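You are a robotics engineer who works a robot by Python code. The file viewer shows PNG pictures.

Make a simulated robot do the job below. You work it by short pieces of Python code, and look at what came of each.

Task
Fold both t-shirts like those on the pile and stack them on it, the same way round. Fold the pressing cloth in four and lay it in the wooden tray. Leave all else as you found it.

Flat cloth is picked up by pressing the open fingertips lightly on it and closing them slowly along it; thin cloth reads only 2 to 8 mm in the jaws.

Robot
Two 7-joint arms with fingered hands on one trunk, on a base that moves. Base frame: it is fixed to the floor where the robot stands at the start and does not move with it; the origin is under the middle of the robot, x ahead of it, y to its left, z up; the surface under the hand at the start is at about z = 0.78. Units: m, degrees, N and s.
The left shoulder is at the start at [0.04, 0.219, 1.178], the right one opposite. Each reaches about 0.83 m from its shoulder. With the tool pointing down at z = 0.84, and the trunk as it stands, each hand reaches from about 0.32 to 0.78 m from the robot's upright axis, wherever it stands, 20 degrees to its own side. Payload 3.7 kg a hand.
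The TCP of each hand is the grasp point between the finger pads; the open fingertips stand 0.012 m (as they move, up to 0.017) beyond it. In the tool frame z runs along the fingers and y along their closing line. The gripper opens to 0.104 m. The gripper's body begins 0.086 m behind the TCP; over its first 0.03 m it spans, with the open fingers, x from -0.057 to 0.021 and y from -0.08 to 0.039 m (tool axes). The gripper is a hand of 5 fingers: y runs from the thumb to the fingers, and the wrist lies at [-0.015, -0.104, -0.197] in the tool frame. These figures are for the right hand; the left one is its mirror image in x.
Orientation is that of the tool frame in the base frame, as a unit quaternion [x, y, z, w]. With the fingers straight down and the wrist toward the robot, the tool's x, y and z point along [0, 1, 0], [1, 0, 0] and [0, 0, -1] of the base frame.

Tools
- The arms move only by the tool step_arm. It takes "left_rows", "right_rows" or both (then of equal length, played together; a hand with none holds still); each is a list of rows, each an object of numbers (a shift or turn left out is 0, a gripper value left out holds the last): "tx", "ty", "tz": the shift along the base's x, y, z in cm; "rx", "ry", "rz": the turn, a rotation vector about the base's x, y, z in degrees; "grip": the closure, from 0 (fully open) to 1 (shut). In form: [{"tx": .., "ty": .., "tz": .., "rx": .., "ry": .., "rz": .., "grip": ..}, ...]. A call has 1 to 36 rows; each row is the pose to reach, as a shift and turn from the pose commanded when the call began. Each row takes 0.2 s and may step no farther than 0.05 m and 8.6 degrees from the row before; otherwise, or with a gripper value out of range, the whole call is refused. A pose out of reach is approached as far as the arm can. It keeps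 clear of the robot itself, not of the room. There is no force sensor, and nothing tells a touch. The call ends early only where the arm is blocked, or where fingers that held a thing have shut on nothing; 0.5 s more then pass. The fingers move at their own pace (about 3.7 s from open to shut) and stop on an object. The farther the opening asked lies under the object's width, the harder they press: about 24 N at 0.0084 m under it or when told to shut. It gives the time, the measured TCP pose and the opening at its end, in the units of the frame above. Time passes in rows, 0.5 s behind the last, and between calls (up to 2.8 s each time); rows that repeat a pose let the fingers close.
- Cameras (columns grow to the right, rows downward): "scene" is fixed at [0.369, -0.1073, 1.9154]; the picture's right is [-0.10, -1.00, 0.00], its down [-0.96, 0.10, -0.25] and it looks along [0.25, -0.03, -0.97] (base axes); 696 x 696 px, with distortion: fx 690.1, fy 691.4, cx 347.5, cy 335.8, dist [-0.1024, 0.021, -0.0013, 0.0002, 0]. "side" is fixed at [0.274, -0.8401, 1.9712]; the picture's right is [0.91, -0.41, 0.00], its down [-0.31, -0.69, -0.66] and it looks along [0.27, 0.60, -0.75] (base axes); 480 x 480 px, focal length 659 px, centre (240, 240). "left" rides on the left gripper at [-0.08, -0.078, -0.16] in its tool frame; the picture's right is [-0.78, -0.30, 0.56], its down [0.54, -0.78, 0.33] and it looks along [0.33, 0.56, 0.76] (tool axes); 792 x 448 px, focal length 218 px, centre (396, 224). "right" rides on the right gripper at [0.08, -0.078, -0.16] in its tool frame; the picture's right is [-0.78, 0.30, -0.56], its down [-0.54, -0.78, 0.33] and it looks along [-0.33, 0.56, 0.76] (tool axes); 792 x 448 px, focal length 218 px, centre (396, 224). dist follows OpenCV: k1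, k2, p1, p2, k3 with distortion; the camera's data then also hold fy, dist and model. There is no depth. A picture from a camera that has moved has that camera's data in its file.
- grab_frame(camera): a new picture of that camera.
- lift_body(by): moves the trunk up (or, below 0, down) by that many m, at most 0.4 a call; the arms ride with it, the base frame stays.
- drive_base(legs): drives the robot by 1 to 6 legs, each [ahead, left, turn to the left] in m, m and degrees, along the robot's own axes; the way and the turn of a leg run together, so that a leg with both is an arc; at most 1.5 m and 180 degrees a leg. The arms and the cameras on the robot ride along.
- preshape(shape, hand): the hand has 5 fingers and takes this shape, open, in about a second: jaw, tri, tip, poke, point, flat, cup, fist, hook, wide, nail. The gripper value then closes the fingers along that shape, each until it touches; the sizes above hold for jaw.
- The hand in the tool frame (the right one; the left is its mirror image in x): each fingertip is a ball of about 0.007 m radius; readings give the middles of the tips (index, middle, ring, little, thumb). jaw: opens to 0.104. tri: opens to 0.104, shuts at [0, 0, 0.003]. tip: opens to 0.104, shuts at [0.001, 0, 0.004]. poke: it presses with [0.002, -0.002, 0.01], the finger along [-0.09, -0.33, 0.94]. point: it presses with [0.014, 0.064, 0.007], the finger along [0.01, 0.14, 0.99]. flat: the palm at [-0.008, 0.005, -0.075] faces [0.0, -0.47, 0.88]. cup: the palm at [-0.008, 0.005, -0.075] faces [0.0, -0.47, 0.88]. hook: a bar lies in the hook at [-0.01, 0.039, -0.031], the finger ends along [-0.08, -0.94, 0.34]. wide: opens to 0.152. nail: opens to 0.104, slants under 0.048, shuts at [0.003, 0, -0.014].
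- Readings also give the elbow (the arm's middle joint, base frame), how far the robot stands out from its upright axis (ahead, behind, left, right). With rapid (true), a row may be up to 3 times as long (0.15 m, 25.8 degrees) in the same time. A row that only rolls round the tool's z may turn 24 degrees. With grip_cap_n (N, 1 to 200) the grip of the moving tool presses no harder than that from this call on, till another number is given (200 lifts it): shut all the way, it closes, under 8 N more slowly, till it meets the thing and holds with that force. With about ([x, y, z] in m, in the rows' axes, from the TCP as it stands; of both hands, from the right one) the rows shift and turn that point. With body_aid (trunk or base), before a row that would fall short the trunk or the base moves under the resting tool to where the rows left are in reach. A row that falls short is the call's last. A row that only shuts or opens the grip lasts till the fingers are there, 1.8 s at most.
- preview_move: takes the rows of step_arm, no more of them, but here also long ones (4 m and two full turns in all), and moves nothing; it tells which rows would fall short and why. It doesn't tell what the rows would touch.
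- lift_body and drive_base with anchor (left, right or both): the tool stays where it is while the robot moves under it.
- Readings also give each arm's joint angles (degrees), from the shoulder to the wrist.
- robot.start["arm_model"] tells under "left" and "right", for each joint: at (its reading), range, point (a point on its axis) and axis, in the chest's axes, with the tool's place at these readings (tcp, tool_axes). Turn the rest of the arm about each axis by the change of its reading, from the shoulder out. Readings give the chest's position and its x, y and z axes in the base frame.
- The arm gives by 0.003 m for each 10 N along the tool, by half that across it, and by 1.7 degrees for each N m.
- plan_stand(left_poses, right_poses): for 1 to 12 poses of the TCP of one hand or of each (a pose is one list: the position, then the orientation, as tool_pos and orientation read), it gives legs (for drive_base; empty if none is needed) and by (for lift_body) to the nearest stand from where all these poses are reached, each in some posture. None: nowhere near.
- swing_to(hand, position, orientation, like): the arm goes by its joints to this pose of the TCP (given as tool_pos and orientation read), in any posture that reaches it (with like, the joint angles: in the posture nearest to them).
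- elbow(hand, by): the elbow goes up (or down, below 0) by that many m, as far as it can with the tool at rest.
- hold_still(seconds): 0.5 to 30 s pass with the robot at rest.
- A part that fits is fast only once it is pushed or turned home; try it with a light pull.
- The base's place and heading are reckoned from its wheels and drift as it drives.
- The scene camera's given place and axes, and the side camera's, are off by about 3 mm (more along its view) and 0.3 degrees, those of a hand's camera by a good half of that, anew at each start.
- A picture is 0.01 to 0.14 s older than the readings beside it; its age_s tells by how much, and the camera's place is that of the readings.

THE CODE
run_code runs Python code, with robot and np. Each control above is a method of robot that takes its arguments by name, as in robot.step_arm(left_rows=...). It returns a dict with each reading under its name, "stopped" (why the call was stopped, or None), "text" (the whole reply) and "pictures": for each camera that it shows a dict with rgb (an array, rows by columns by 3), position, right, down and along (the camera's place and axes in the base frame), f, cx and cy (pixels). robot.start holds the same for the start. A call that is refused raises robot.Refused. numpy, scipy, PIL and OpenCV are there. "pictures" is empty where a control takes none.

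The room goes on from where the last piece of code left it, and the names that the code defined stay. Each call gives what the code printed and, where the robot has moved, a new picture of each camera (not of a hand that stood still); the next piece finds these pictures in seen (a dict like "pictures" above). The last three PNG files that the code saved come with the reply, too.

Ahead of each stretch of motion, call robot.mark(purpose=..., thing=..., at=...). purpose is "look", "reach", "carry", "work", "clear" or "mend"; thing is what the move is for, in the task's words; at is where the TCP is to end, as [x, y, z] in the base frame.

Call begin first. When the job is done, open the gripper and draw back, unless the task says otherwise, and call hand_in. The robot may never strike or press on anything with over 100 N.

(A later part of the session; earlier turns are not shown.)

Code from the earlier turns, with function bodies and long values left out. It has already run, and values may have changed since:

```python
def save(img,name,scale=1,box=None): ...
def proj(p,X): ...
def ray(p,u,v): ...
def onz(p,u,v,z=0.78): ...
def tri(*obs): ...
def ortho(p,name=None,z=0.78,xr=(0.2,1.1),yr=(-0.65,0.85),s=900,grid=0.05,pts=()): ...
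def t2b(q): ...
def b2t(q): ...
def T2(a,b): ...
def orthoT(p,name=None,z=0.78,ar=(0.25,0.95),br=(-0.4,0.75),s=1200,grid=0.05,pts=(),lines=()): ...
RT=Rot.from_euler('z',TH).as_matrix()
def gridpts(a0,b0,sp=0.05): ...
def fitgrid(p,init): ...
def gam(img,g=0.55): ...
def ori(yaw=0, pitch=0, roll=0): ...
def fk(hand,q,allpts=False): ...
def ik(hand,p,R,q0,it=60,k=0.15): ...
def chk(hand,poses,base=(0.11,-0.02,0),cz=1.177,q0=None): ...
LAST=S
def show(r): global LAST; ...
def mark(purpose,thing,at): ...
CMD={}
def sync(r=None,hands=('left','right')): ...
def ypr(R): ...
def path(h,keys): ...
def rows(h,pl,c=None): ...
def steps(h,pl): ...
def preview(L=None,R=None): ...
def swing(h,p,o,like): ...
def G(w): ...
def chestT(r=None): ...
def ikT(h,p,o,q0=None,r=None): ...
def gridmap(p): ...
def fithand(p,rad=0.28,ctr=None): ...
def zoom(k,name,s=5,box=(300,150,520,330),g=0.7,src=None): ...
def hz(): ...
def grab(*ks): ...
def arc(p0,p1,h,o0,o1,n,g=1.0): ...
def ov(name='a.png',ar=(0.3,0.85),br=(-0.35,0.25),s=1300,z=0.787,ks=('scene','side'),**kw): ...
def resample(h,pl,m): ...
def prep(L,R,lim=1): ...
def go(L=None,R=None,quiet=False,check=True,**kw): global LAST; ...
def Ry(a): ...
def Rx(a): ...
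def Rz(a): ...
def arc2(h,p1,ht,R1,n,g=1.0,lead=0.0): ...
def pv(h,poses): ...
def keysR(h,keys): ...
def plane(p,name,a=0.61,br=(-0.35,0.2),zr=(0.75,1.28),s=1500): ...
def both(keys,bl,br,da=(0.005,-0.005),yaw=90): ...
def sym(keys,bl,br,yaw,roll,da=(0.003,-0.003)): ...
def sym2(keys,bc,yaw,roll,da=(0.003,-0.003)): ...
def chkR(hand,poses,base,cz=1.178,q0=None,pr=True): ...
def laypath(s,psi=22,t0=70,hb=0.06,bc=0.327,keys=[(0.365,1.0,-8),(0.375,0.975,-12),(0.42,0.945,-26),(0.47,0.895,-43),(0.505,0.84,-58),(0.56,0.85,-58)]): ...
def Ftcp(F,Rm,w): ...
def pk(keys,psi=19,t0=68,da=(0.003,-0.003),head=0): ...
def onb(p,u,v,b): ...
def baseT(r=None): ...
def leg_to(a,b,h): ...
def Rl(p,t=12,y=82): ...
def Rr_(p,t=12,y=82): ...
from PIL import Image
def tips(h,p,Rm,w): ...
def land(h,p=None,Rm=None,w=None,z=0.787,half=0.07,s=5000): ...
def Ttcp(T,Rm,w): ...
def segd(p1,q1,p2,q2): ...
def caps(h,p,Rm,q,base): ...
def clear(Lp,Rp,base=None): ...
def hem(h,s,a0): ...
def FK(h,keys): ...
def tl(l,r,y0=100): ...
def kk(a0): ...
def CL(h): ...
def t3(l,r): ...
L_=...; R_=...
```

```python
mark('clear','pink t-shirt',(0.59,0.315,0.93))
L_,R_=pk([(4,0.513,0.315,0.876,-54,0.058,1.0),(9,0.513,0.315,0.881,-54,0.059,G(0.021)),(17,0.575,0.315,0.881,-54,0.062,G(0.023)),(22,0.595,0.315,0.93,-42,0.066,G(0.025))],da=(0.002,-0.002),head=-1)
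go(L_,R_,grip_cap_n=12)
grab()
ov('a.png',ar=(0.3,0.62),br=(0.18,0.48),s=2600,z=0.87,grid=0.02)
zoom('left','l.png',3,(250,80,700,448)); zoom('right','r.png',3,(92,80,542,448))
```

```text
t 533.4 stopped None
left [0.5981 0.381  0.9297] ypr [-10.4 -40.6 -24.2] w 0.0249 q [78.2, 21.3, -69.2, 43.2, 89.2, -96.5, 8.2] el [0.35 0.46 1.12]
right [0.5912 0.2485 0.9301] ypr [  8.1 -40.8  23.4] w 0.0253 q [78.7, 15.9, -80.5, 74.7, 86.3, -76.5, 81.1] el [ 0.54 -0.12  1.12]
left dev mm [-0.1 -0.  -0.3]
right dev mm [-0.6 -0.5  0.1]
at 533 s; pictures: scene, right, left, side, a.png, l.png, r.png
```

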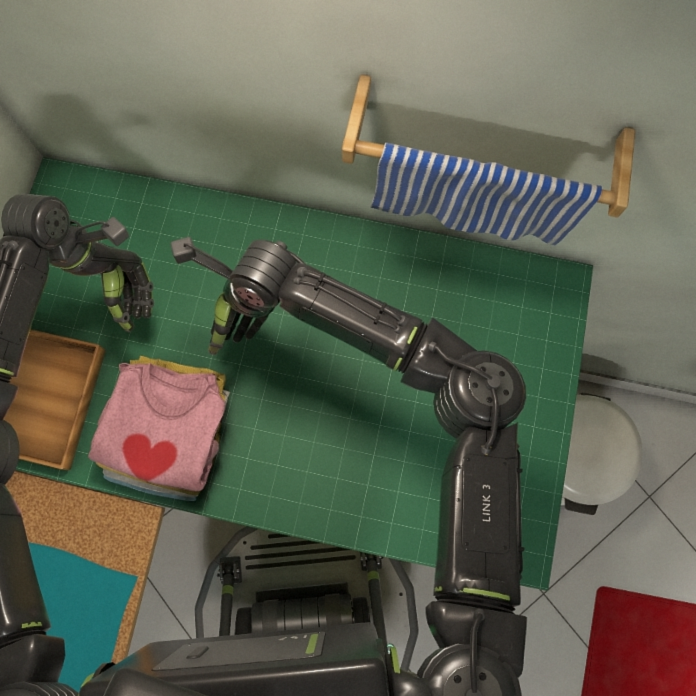

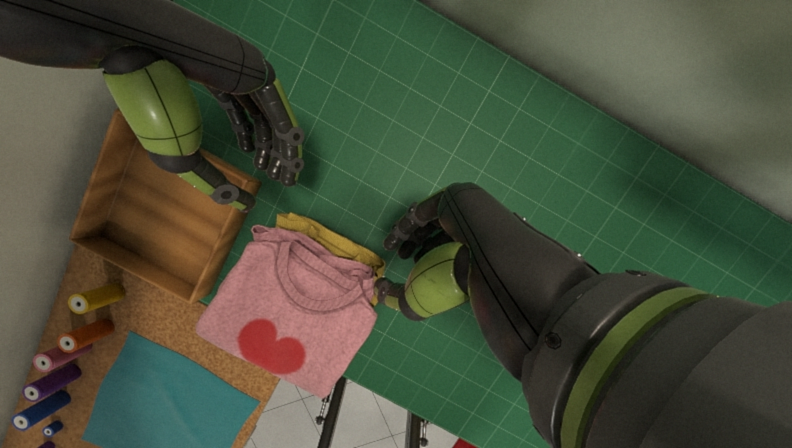

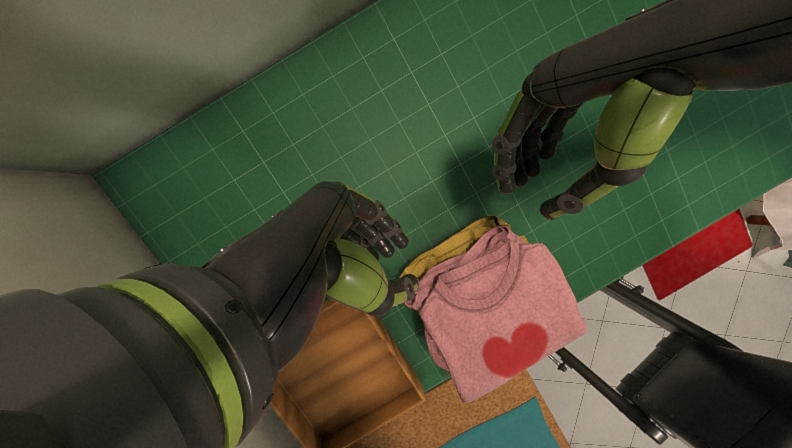

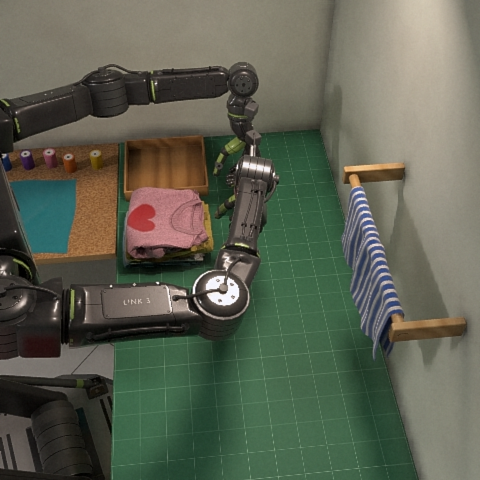

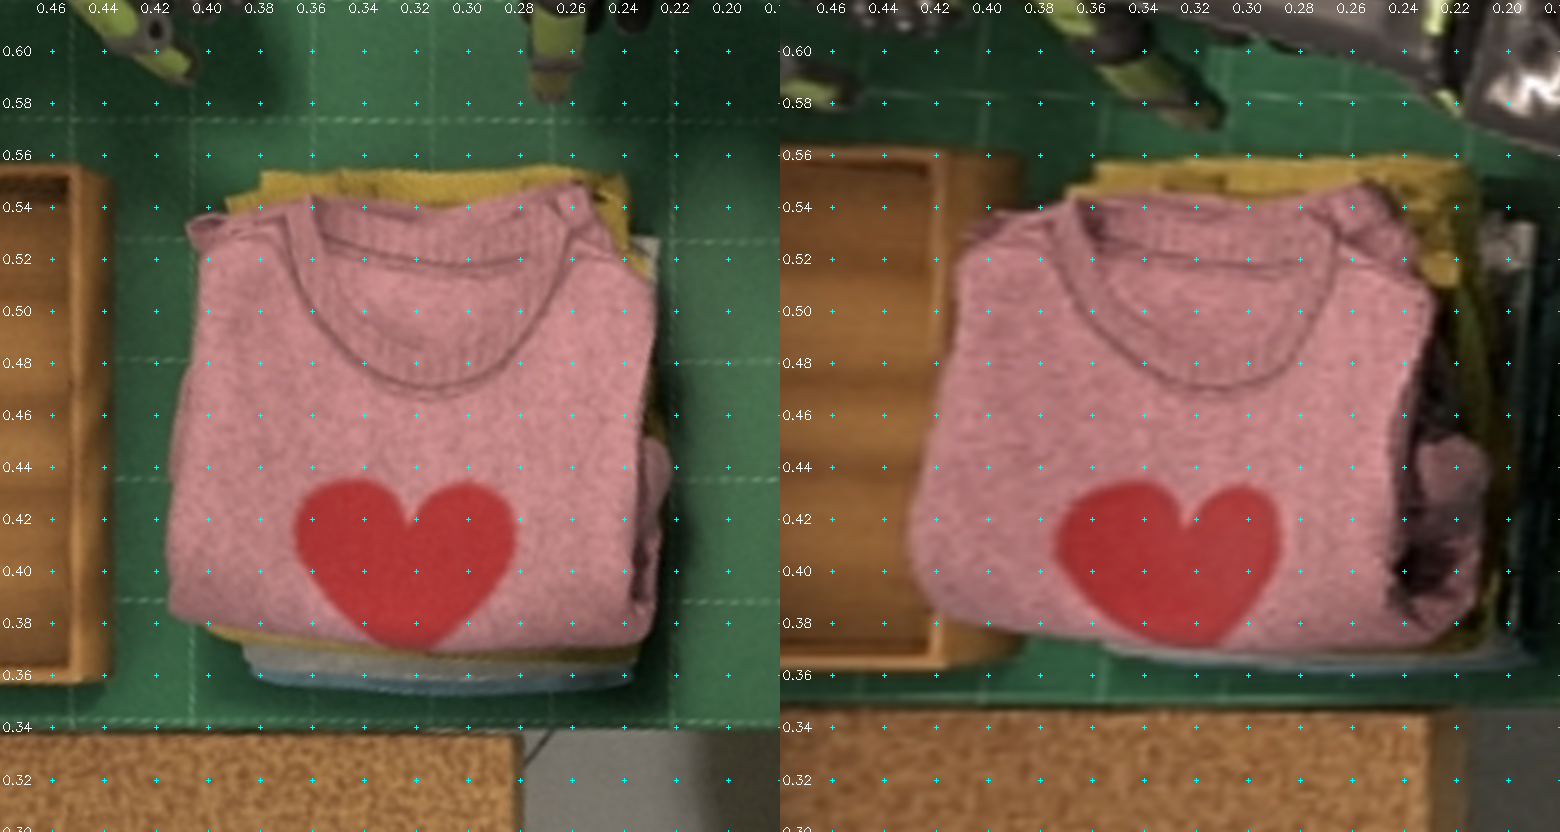

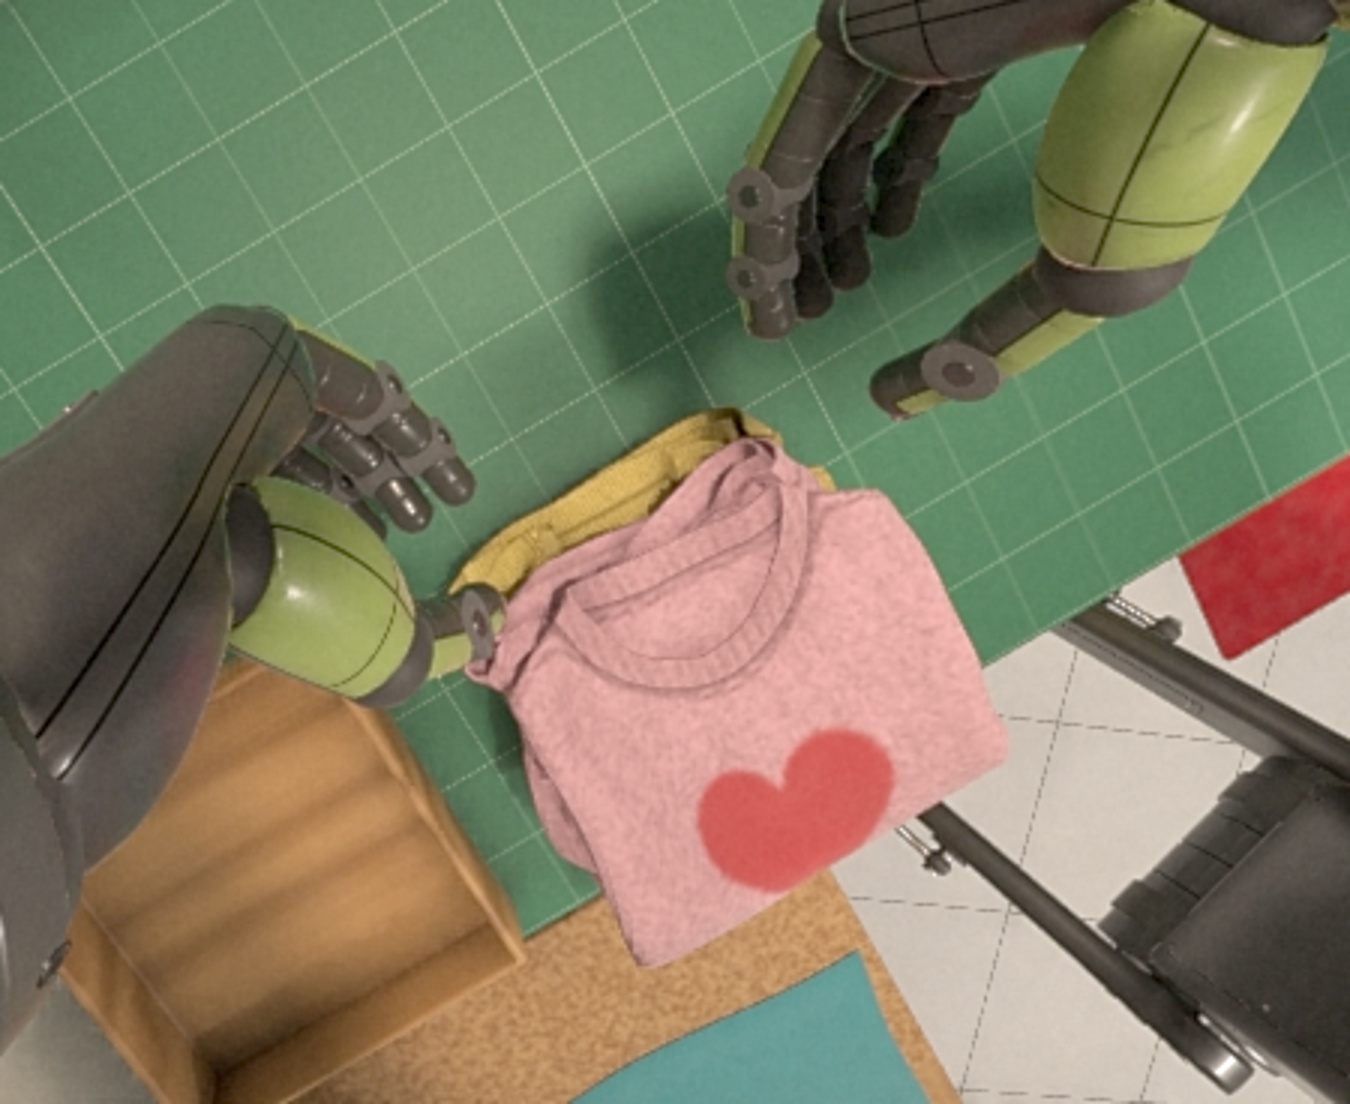

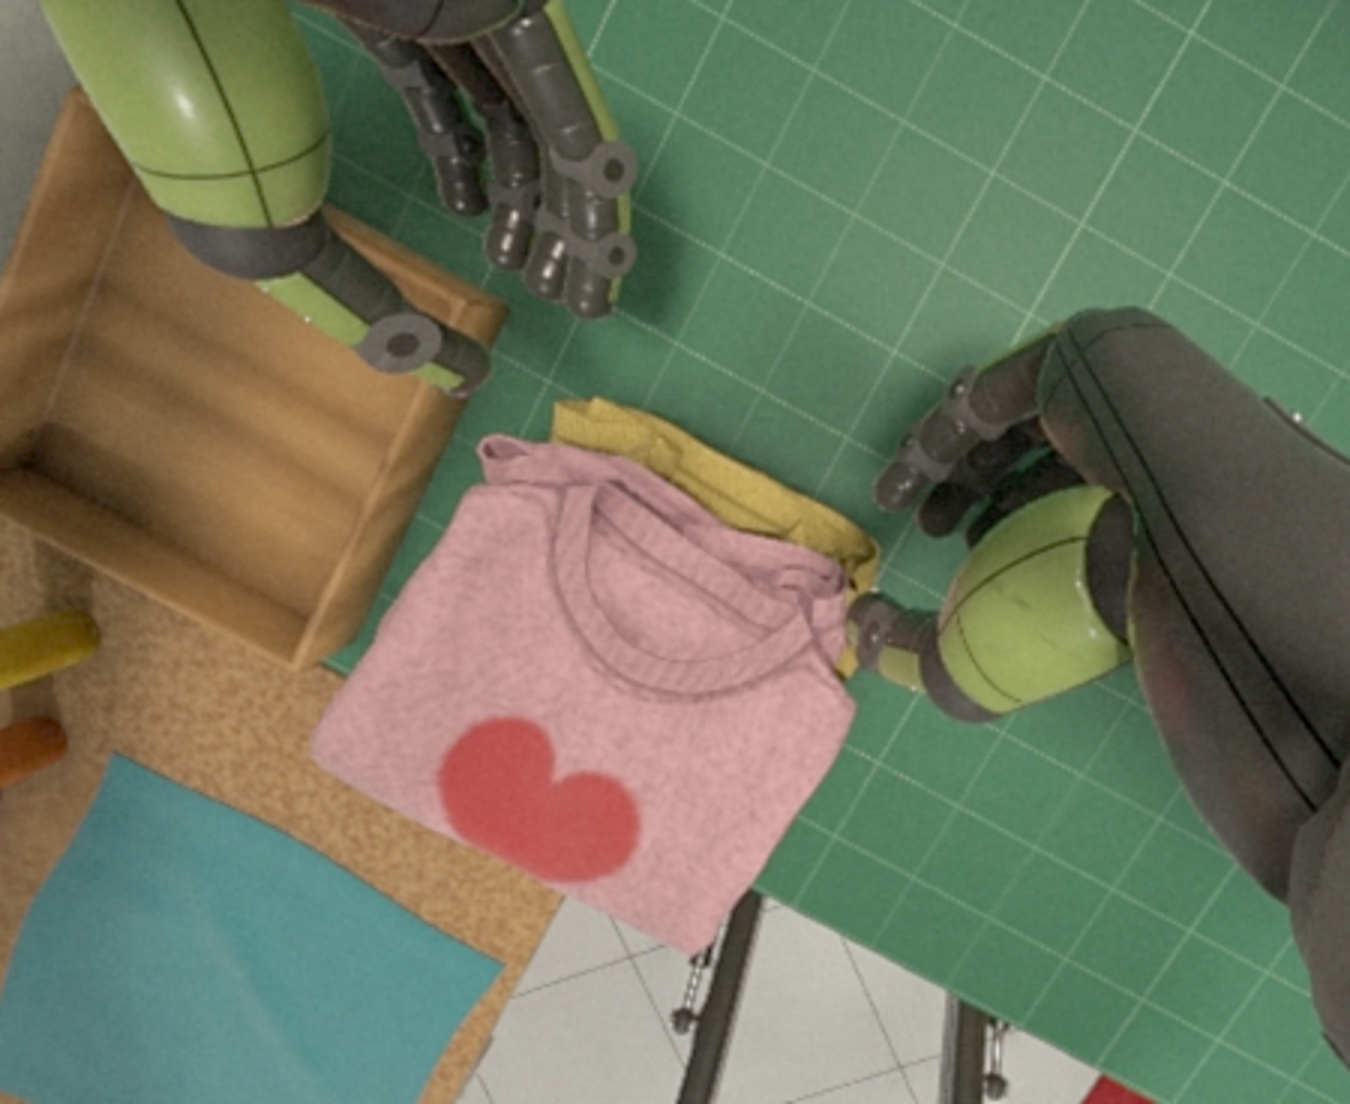

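```python
pl,pr=seen['left'],seen['right']
t3((783,790),(553,783)); t3((690,688),(690,700))
Rm=ori(90,28,0); P0=np.array([-0.008,0.005,-0.075])
for z in (0.93,0.85):
    chkR('right',[(np.array([0.397,0.283,z])-Rm@P0,Rm)],baseT())
zoom('scene','s.png',4,(330,60,660,260)); zoom('side','d.png',5,(325,150,480,375))
for pit in (0,10,20):
    chkR('left',[((0.80,0.02,1.185),ori(0,pit,0))],(0.12,-0.076,0),q0=[70,30,-70,80,50,-60,50])
    chkR('right',[((0.80,-0.168,1.185),ori(0,pit,0))],(0.12,-0.076,0),q0=[70,30,-70,80,50,-60,50])
```

```text
[0.4166 0.3205 0.8657] [0.0022, 0.0022]
[0.3241 0.3053 0.6419] [0.0011, 0.0011]
right [0.389 0.314 0.861] [ 53.  19. -91. 111.  18. -32.  39.] err 0.000 0 elbow [ 0.49 -0.15  1.  ]
right [0.389 0.314 0.781] [ 45.  18. -93. 100.   9. -21.  40.] err 0.000 0 elbow [ 0.46 -0.15  0.96]
left [0.8   0.02  1.185] [106.   8. -75.  41.  67. -82.  32.] err 0.000 0 elbow [0.46 0.17 1.27]
right [ 0.8   -0.168  1.185] [105.   8. -75.  41.  67. -82.  32.] err 0.000 0 elbow [ 0.46 -0.32  1.27]
left [0.8   0.02  1.185] [102.  16. -75.  60.  59. -77.  43.] err 0.000 0 elbow [0.46 0.22 1.25]
right [ 0.8   -0.168  1.185] [102.  16. -75.  60.  59. -77.  43.] err 0.000 0 elbow [ 0.46 -0.36  1.25]
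left [0.8   0.02  1.185] [ 98.  21. -73.  73.  48. -75.  51.] err 0.000 0 elbow [0.46 0.24 1.23]
right [ 0.8   -0.168  1.185] [ 98.  21. -73.  73.  48. -74.  51.] err 0.000 0 elbow [ 0.46 -0.39  1.23]
at 533 s; pictures: s.png, d.png
```

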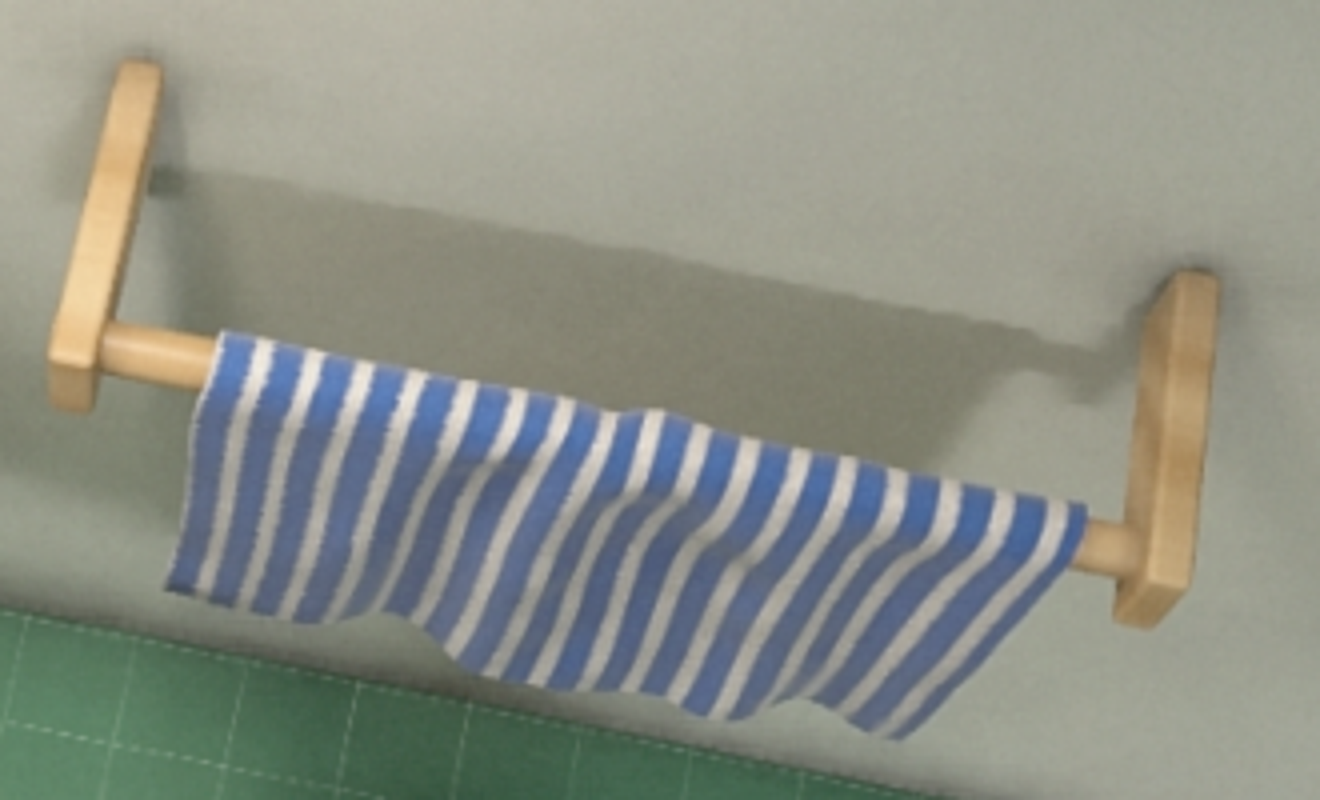

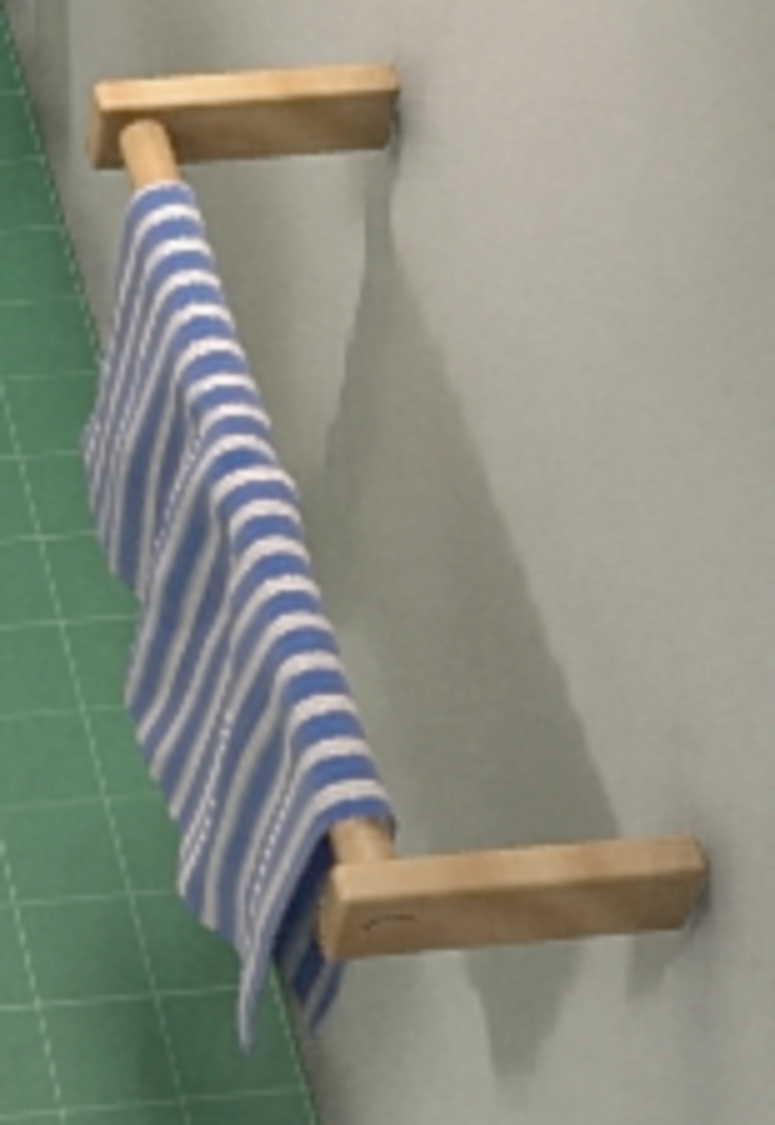

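```python
grab('scene','side','left','right')
from PIL import Image
Image.fromarray(seen['scene']['rgb']).save('s1.png')
Image.fromarray(seen['side']['rgb']).save('s2.png')
print(CMD)
```

```text
{'left': {'p': array([0.59815186, 0.38098995, 0.93      ]), 'R': array([[-0.09483233,  0.74788241, -0.65702263],
       [ 0.94731791, -0.13503289, -0.29043915],
       [-0.30593399, -0.64995232, -0.69567691]]), 'g': 0.7596153846153846}, 'right': {'p': array([0.59184814, 0.24901005, 0.93      ]), 'R': array([[ 0.12783548,  0.7521394 , -0.64648621],
       [ 0.94343123,  0.10884991,  0.31319198],
       [ 0.30593399, -0.64995232, -0.69567691]]), 'g': 0.7596153846153846}}
at 533 s; pictures: s1.png, s2.png
```

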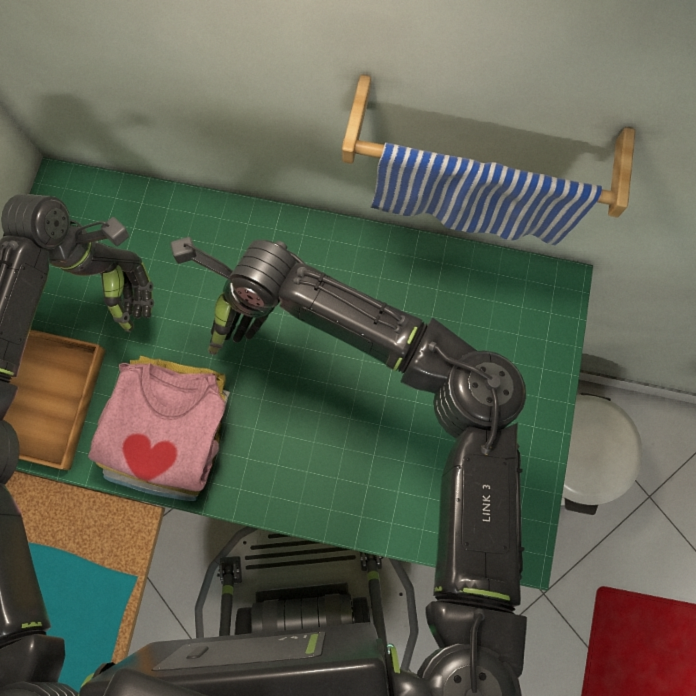

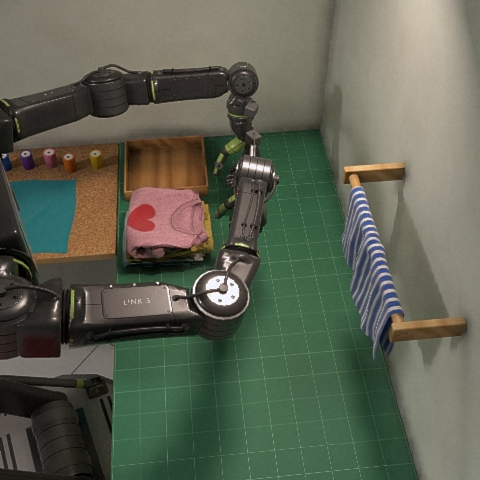

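```python
zoom('scene','a.png',5,(60,330,260,520),g=0.9)
zoom('side','b.png',7,(100,165,240,285),g=0.9)
Image.fromarray(seen['right']['rgb']).save('c.png')
```

```text
at 533 s; pictures: a.png, b.png, c.png
```

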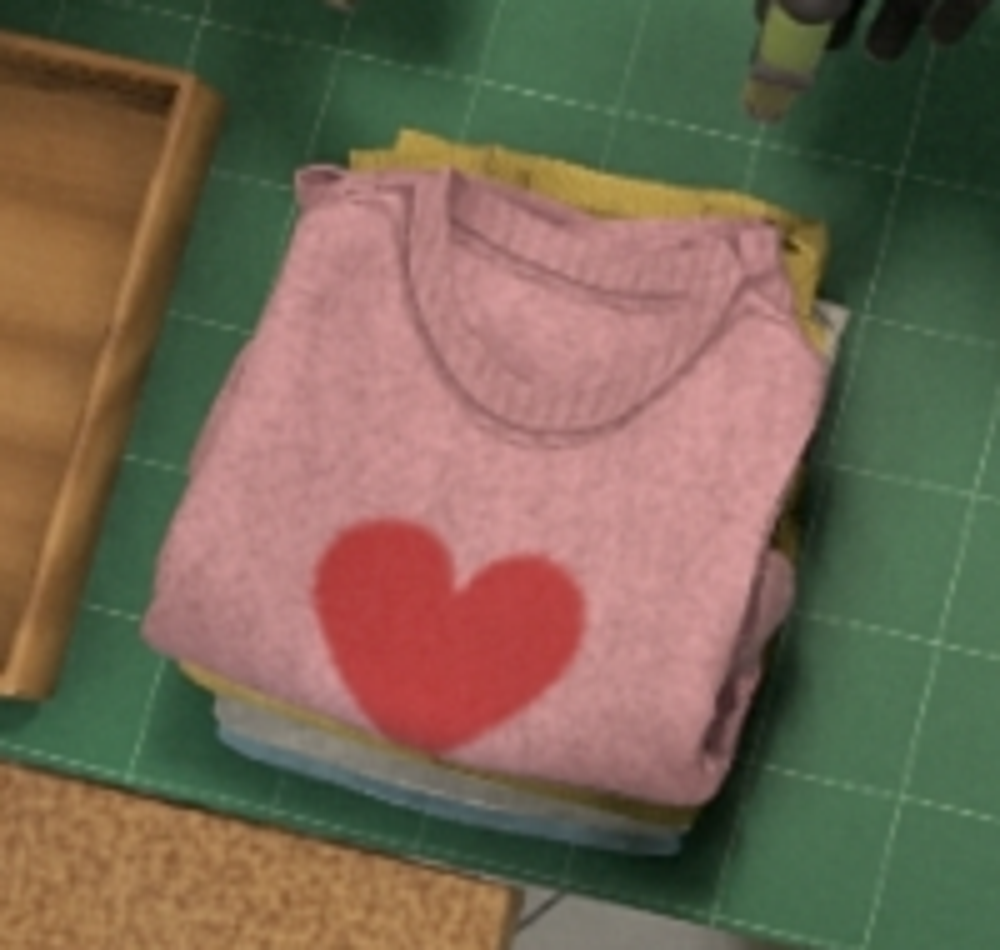

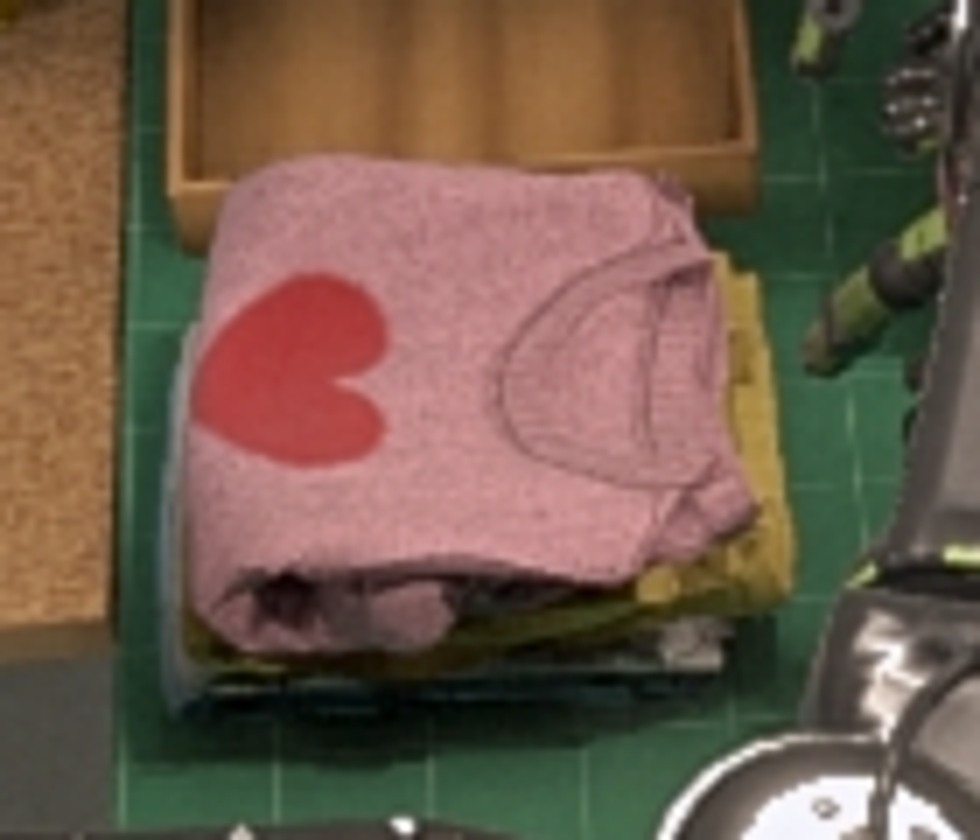

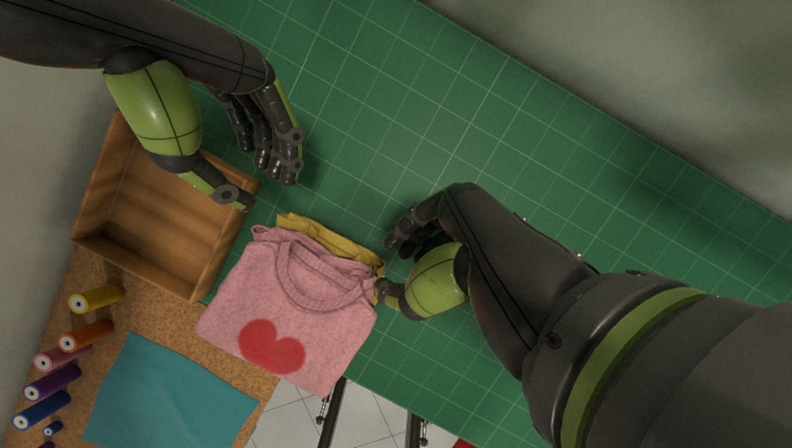

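```python
B=baseT(); print(B)
Hb=Rz(B[2]); cb=np.array([B[0],B[1],0])
rel=lambda x,y,z:cb+Hb@np.array([x,y,z])
P0=np.array([-0.008,0.005,-0.075]); Rp=ori(90,28,0)
print('palm normal',Rp@np.array([0,-0.47,0.88]))
pt=lambda z:np.array([0.400,0.283,z])-Rp@P0
Rk=keysR('right',[(6,(0.53,0.25,0.99),ori(45,-8,12)),(14,pt(0.945),Rp),(18,pt(0.885),Rp),(23,pt(0.856),Rp),(25,pt(0.856),Rp)])
Lk=keysR('left',[(6,(0.60,0.43,1.05),ori(-2,-25,-15),G(0.03)),(16,rel(0.56,0.20,1.25),Hb@ori(0,10,0),G(0.038)),(25,rel(0.56,0.20,1.25),Hb@ori(0,10,0))])
# flat-hand key points
kp=np.array([[0.0,0.113,-0.015],[-0.05,0.09,-0.03],[0.049,0.0,-0.075],[-0.008,0.005,-0.075],[-0.03,-0.04,-0.1]])
for i in range(0,25,2):
    p,Rm,g=Rk[i]; print(i,[(p+Rm@k).round(3).tolist() for k in kp[[0,2,3]]])
q=chkR('right',[(x[0],x[1]) for x in Rk[::2]],B)
q=chkR('left',[(x[0],x[1]) for x in Lk[::2]],B)
clear(Lk[::2],Rk[::2])
print()
print(LAST['text'])
for u in (300,450,600):
    o,d=ray(seen['scene'],u,0) if isinstance(ray(seen['scene'],u,0),tuple) else (seen['scene']['position'],ray(seen['scene'],u,0))
    o=b2t(o); d=RT.T@d
    print(o+d*(0.895-o[0])/d[0])
```

```text
[ 0.12565006  0.05196155 17.4       ]
palm normal [-4.10869870e-19 -1.85039339e-03 -9.97645516e-01]
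0 [[0.685, 0.261, 0.875], [0.641, 0.274, 1.003], [0.64, 0.22, 0.983]]
2 [[0.671, 0.287, 0.921], [0.6, 0.282, 1.038], [0.616, 0.232, 1.017]]
4 [[0.634, 0.318, 0.974], [0.541, 0.284, 1.068], [0.577, 0.242, 1.053]]
6 [[0.588, 0.339, 0.995], [0.49, 0.279, 1.069], [0.536, 0.246, 1.059]]
8 [[0.521, 0.368, 0.996], [0.431, 0.276, 1.044], [0.485, 0.257, 1.038]]
10 [[0.448, 0.393, 0.982], [0.379, 0.276, 1.003], [0.436, 0.271, 1.001]]
12 [[0.399, 0.405, 0.957], [0.347, 0.278, 0.96], [0.405, 0.281, 0.962]]
14 [[0.392, 0.407, 0.927], [0.343, 0.279, 0.927], [0.4, 0.283, 0.929]]
16 [[0.392, 0.407, 0.894], [0.343, 0.279, 0.894], [0.4, 0.283, 0.896]]
18 [[0.392, 0.407, 0.874], [0.343, 0.279, 0.874], [0.4, 0.283, 0.877]]
20 [[0.392, 0.407, 0.86], [0.343, 0.279, 0.86], [0.4, 0.283, 0.862]]
22 [[0.392, 0.407, 0.854], [0.343, 0.279, 0.854], [0.4, 0.283, 0.856]]
24 [[0.392, 0.407, 0.854], [0.343, 0.279, 0.854], [0.4, 0.283, 0.856]]
right [0.589 0.249 0.934] [ 79.  15. -81.  74.  86. -76.  79.] err 0.000 0 elbow [ 0.54 -0.11  1.12]
right [0.57  0.249 0.96 ] [ 83.  17. -83.  84.  81. -74.  72.] err 0.000 0 elbow [ 0.54 -0.12  1.15]
right [0.543 0.25  0.986] [ 87.  18. -84.  96.  74. -71.  64.] err 0.000 0 elbow [ 0.54 -0.13  1.17]
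right [0.514 0.253 0.987] [ 85.  20. -84. 107.  64. -68.  60.] err 0.000 0 elbow [ 0.54 -0.14  1.16]
right [0.471 0.271 0.964] [ 75.  21. -82. 116.  48. -62.  54.] err 0.000 0 elbow [ 0.54 -0.15  1.1 ]
right [0.427 0.294 0.93 ] [ 60.  20. -81. 118.  34. -51.  41.] err 0.000 0 elbow [ 0.51 -0.15  1.03]
right [0.397 0.311 0.893] [ 49.  19. -81. 115.  28. -40.  28.] err 0.000 0 elbow [ 0.47 -0.15  0.98]
right [0.392 0.314 0.86 ] [ 42.  18. -79. 111.  28. -36.  19.] err 0.000 0 elbow [ 0.45 -0.16  0.95]
right [0.392 0.314 0.828] [ 36.  18. -77. 106.  28. -32.  12.] err 0.000 0 elbow [ 0.43 -0.16  0.93]
right [0.392 0.314 0.808] [ 33.  17. -75. 103.  30. -30.   7.] err 0.000 0 elbow [ 0.41 -0.16  0.92]
right [0.392 0.314 0.794] [ 30.  16. -74. 101.  31. -29.   3.] err 0.000 0 elbow [ 0.4  -0.16  0.91]
right [0.392 0.314 0.787] [ 29.  16. -72. 100.  33. -29.  -0.] err 0.000 0 elbow [ 0.4  -0.16  0.91]
right [0.392 0.314 0.787] [ 28.  16. -71. 100.  33. -29.  -2.] err 0.000 0 elbow [ 0.39 -0.16  0.91]
left [0.598 0.385 0.936] [ 82.  22. -79.  41.  97. -93.   7.] err 0.000 0 elbow [0.35 0.46 1.14]
left [0.599 0.405 0.975] [ 87.  28. -81.  49.  99. -91.   9.] err 0.000 0 elbow [0.33 0.48 1.16]
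left [0.6   0.426 1.027] [ 92.  34. -81.  57.  99. -89.  13.] err 0.000 0 elbow [0.31 0.51 1.19]
left [0.6   0.429 1.072] [ 97.  38. -82.  66.  97. -87.  18.] err 0.000 0 elbow [0.29 0.52 1.21]
left [0.6   0.426 1.123] [103.  41. -82.  75.  93. -84.  26.] err 0.000 0 elbow [0.27 0.53 1.24]
left [0.6   0.42  1.175] [110.  43. -83.  83.  87. -83.  36.] err 0.000 0 elbow [0.26 0.54 1.26]
left [0.6   0.415 1.219] [115.  43. -83.  88.  81. -83.  43.] err 0.000 0 elbow [0.25 0.53 1.28]
left [0.6   0.411 1.246] [118.  42. -84.  90.  77. -84.  48.] err 0.000 0 elbow [0.24 0.53 1.3 ]
left [0.6  0.41 1.25] [118.  42. -84.  91.  76. -84.  48.] err 0.000 0 elbow [0.24 0.53 1.3 ]
left [0.6  0.41 1.25] [118.  42. -84.  91.  76. -84.  48.] err 0.000 0 elbow [0.24 0.53 1.3 ]
left [0.6  0.41 1.25] [118.  42. -84.  91.  76. -84.  48.] err 0.000 0 elbow [0.24 0.53 1.3 ]
left [0.6  0.41 1.25] [118.  42. -84.  91.  76. -84.  48.] err 0.000 0 elbow [0.24 0.53 1.3 ]
left [0.6  0.41 1.25] [118.  42. -84.  91.  76. -84.  48.] err 0.000 0 elbow [0.24 0.53 1.3 ]
0 0.055 ('cam', 'cam') err 0.000 0.000 | 1 0.083 ('cam', 'cam') err 0.000 0.000 | 2 0.127 ('fing', 'hand') err 0.000 0.000 | 3 0.130 ('fing', 'hand') err 0.000 0.000 | 4 0.152 ('fing', 'hand') err 0.000 0.000 | 5 0.208 ('fing', 'hand') err 0.000 0.000 | 6 0.274 ('fing', 'hand') err 0.000 0.000 | 7 0.320 ('fing', 'hand') err 0.000 0.000 | 8 0.350 ('fing', 'hand') err 0.000 0.000 | 9 0.366 ('fing', 'hand') err 0.000 0.000 | 10 0.379 ('fing', 'hand') err 0.000 0.000 | 11 0.384 ('fing', 'hand') err 0.000 0.000 | 12 0.384 ('fing', 'hand') err 0.000 0.000 | 
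t: 533.4
left_tool_pos: [0.6856, 0.1811, 0.9297]
left_orientation: [0.749, 0.534, -0.343, -0.19]
left_width: 0.0249
left_shape: jaw
left_fingertips: [[-0.0063, 0.0189, 0.0038], [0.0104, 0.0199, 0.004], [0.0274, 0.0192, 0.0005], [0.0424, 0.022, -0.0122], [0.0005, -0.0195, 0.0031]]
left_joint angles: [78.2, 21.3, -69.2, 43.2, 89.2, -96.5, 8.2]
left_elbow: [0.4741, 0.3269, 1.124]
right_tool_pos: [0.6388, 0.057, 0.9301]
right_orientation: [0.747, 0.538, -0.075, -0.384]
right_width: 0.0253
right_shape: jaw
right_fingertips: [[0.0057, 0.0193, 0.0041], [-0.0108, 0.0197, 0.0037], [-0.0272, 0.0209, 0.0004], [-0.0429, 0.0216, -0.0127], [0.0, -0.0198, 0.0033]]
right_joint angles: [78.7, 15.9, -80.5, 74.7, 86.3, -76.5, 81.1]
right_elbow: [0.481, -0.277, 1.122]
left joints allow a turn about the tool's z of: [30.0, -70.0]
right joints allow a turn about the tool's z of: [60.0, -110.0]
trunk travel left (down, up): [-0.415, 0.056]
robot x, y, heading: [0.1355, 0.0113, -0.3]
stands out: [0.68, 0.33, 0.39, 0.36]
chest position: [0.1402, 0.0118, 1.1784]
chest axes: [[1.0, -0.0015, -0.0036], [0.0015, 1.0, -0.0006], [0.0036, 0.0006, 1.0]]
[0.895      0.17103355 1.30511713]
[0.895      0.01283249 1.34357586]
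[ 0.895      -0.12789132  1.38185797]
at 533 s; pictures: none, as the robot has not moved
```

```python
mark('work','pink t-shirt: pat its fold flat on the pile',pt(0.868))
r=robot.preshape(shape='flat',hand='right'); LAST=r; CMD['right']['g']=0.0
print(r['right_fingertips'])
Rk=keysR('right',[(5,(0.53,0.25,0.99),ori(42,-10,12)),(13,pt(0.945),Rp),(17,pt(0.89),Rp),(21,pt(0.870),Rp)])
Lk=keysR('left',[(6,(0.60,0.43,1.05),ori(-2,-25,-15),G(0.03)),(18,rel(0.56,0.17,1.25),Hb@ori(0,10,0),G(0.038)),(21,rel(0.56,0.17,1.25),Hb@ori(0,10,0))])
r=go(Lk,Rk)
print(r['right_fingertips'])
```

```text
[[0.0112, 0.093, -0.0214], [-0.011, 0.1028, -0.016], [-0.032, 0.0928, -0.0181], [-0.0538, 0.0688, -0.0298], [0.0462, 0.0535, -0.0463]]
t 541.3 stopped None
left [0.6081 0.3819 1.2494] ypr [17.3  9.9  0. ] w 0.0349 q [107.3, 36.2, -66.4, 91.3, 66.6, -94.9, 48.7] el [0.29 0.51 1.26]
right [0.3916 0.3137 0.8023] ypr [90.  28.   0.1] w 0.0 q [51.4, 18.4, -97.4, 103.7, 4.7, -24.0, 50.0] el [ 0.48 -0.15  0.98]
left dev mm [-1.1  0.2 -0.6]
right dev mm [-0.4 -0.1  0.9]
[[0.0112, 0.0961, -0.0253], [-0.011, 0.1062, -0.0199], [-0.0337, 0.0978, -0.0238], [-0.0554, 0.0729, -0.0321], [0.0408, 0.0561, -0.0472]]
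at 541 s; pictures: scene, right, left, side
```

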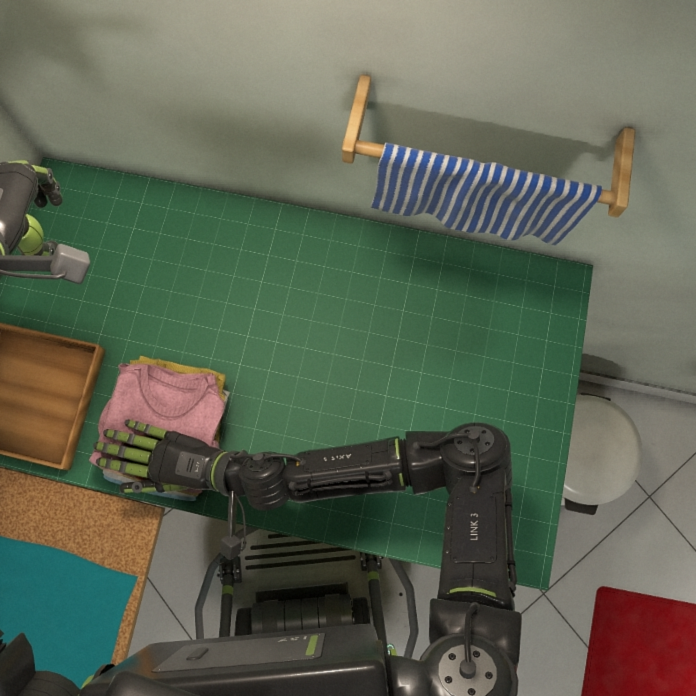

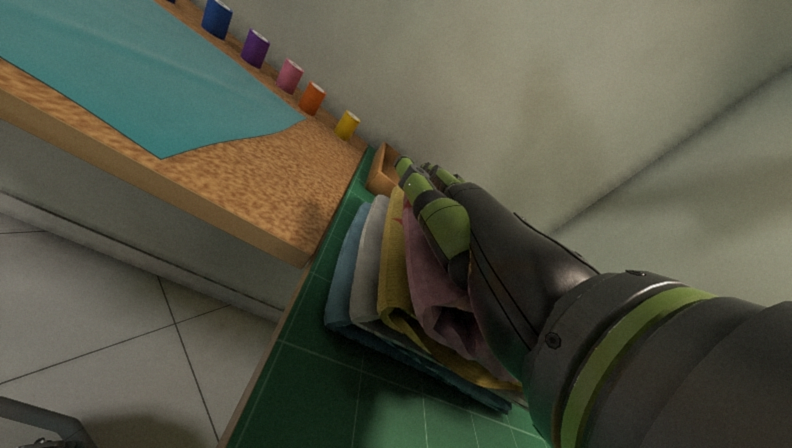

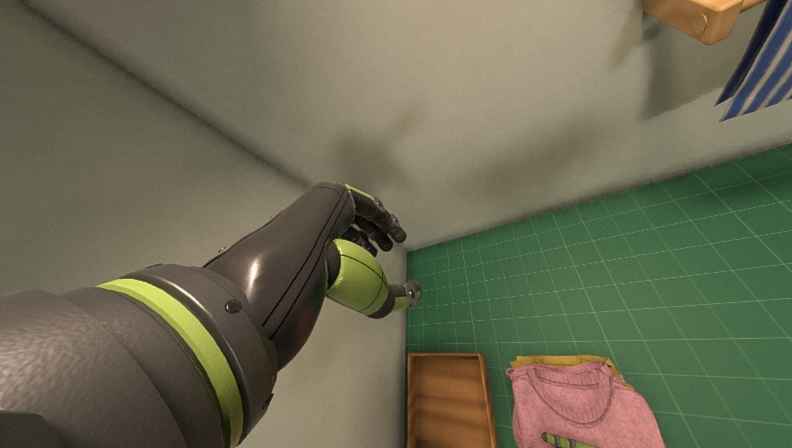

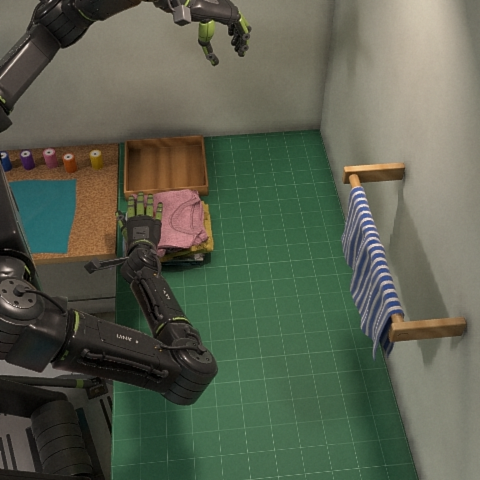

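```python
Rk=keysR('right',[(3,pt(0.861),Rp),(4,pt(0.861),Rp)])
r=go(None,Rk)
mark('clear','pink t-shirt',rel(0.56,-0.11,1.25))
Rk=keysR('right',[(5,pt(0.925),Rp),(12,(0.52,0.22,1.05),ori(62,22,0)),(21,rel(0.56,-0.11,1.25),Hb@ori(0,10,0))])
clear([(CMD['left']['p'],CMD['left']['R'],0)],Rk[::3])
r=go(None,Rk)
r=robot.preshape(shape='jaw',hand='right'); LAST=r; CMD['right']['g']=0.0
grab('scene','side','left','right')
zoom('scene','a.png',5,(60,330,260,520),g=0.9)
zoom('side','b.png',7,(100,165,240,285),g=0.9)
```

```text
t 542.8 stopped None
left [0.6079 0.3818 1.2495] ypr [17.3  9.9  0. ] w 0.0349 q [107.4, 36.2, -66.4, 91.1, 66.6, -95.0, 48.6] el [0.29 0.51 1.26]
right [0.3919 0.3134 0.7937] ypr [90.  28.1  0.2] w 0.0 q [50.7, 18.3, -97.7, 102.5, 3.1, -23.0, 50.9] el [ 0.48 -0.15  0.98]
right dev mm [-0.1 -0.4  1.3]
0 0.371 ('fing', 'hand') err 0.000 0.000 | 1 0.336 ('fing', 'hand') err 0.000 0.000 | 2 0.281 ('fing', 'hand') err 0.000 0.000 | 3 0.207 ('fing', 'hand') err 0.000 0.000 | 4 0.169 ('fing', 'hand') err 0.000 0.000 | 5 0.125 ('cam', 'cam') err 0.000 0.000 | 6 0.075 ('cam', 'cam') err 0.000 0.000 | t 547.7 stopped None
left [0.6088 0.381  1.2501] ypr [17.3  9.9  0.2] w 0.0349 q [107.5, 36.1, -66.4, 91.1, 66.6, -95.0, 48.6] el [0.29 0.51 1.26]
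right [0.6925 0.1143 1.2501] ypr [17.5  9.9 -0.1] w 0.0 q [114.2, 30.0, -76.3, 89.2, 70.1, -91.6, 56.7] el [ 0.52 -0.2   1.3 ]
right dev mm [-0.4 -0.2  0.1]
at 549 s; pictures: scene, right, side, a.png, b.png
```

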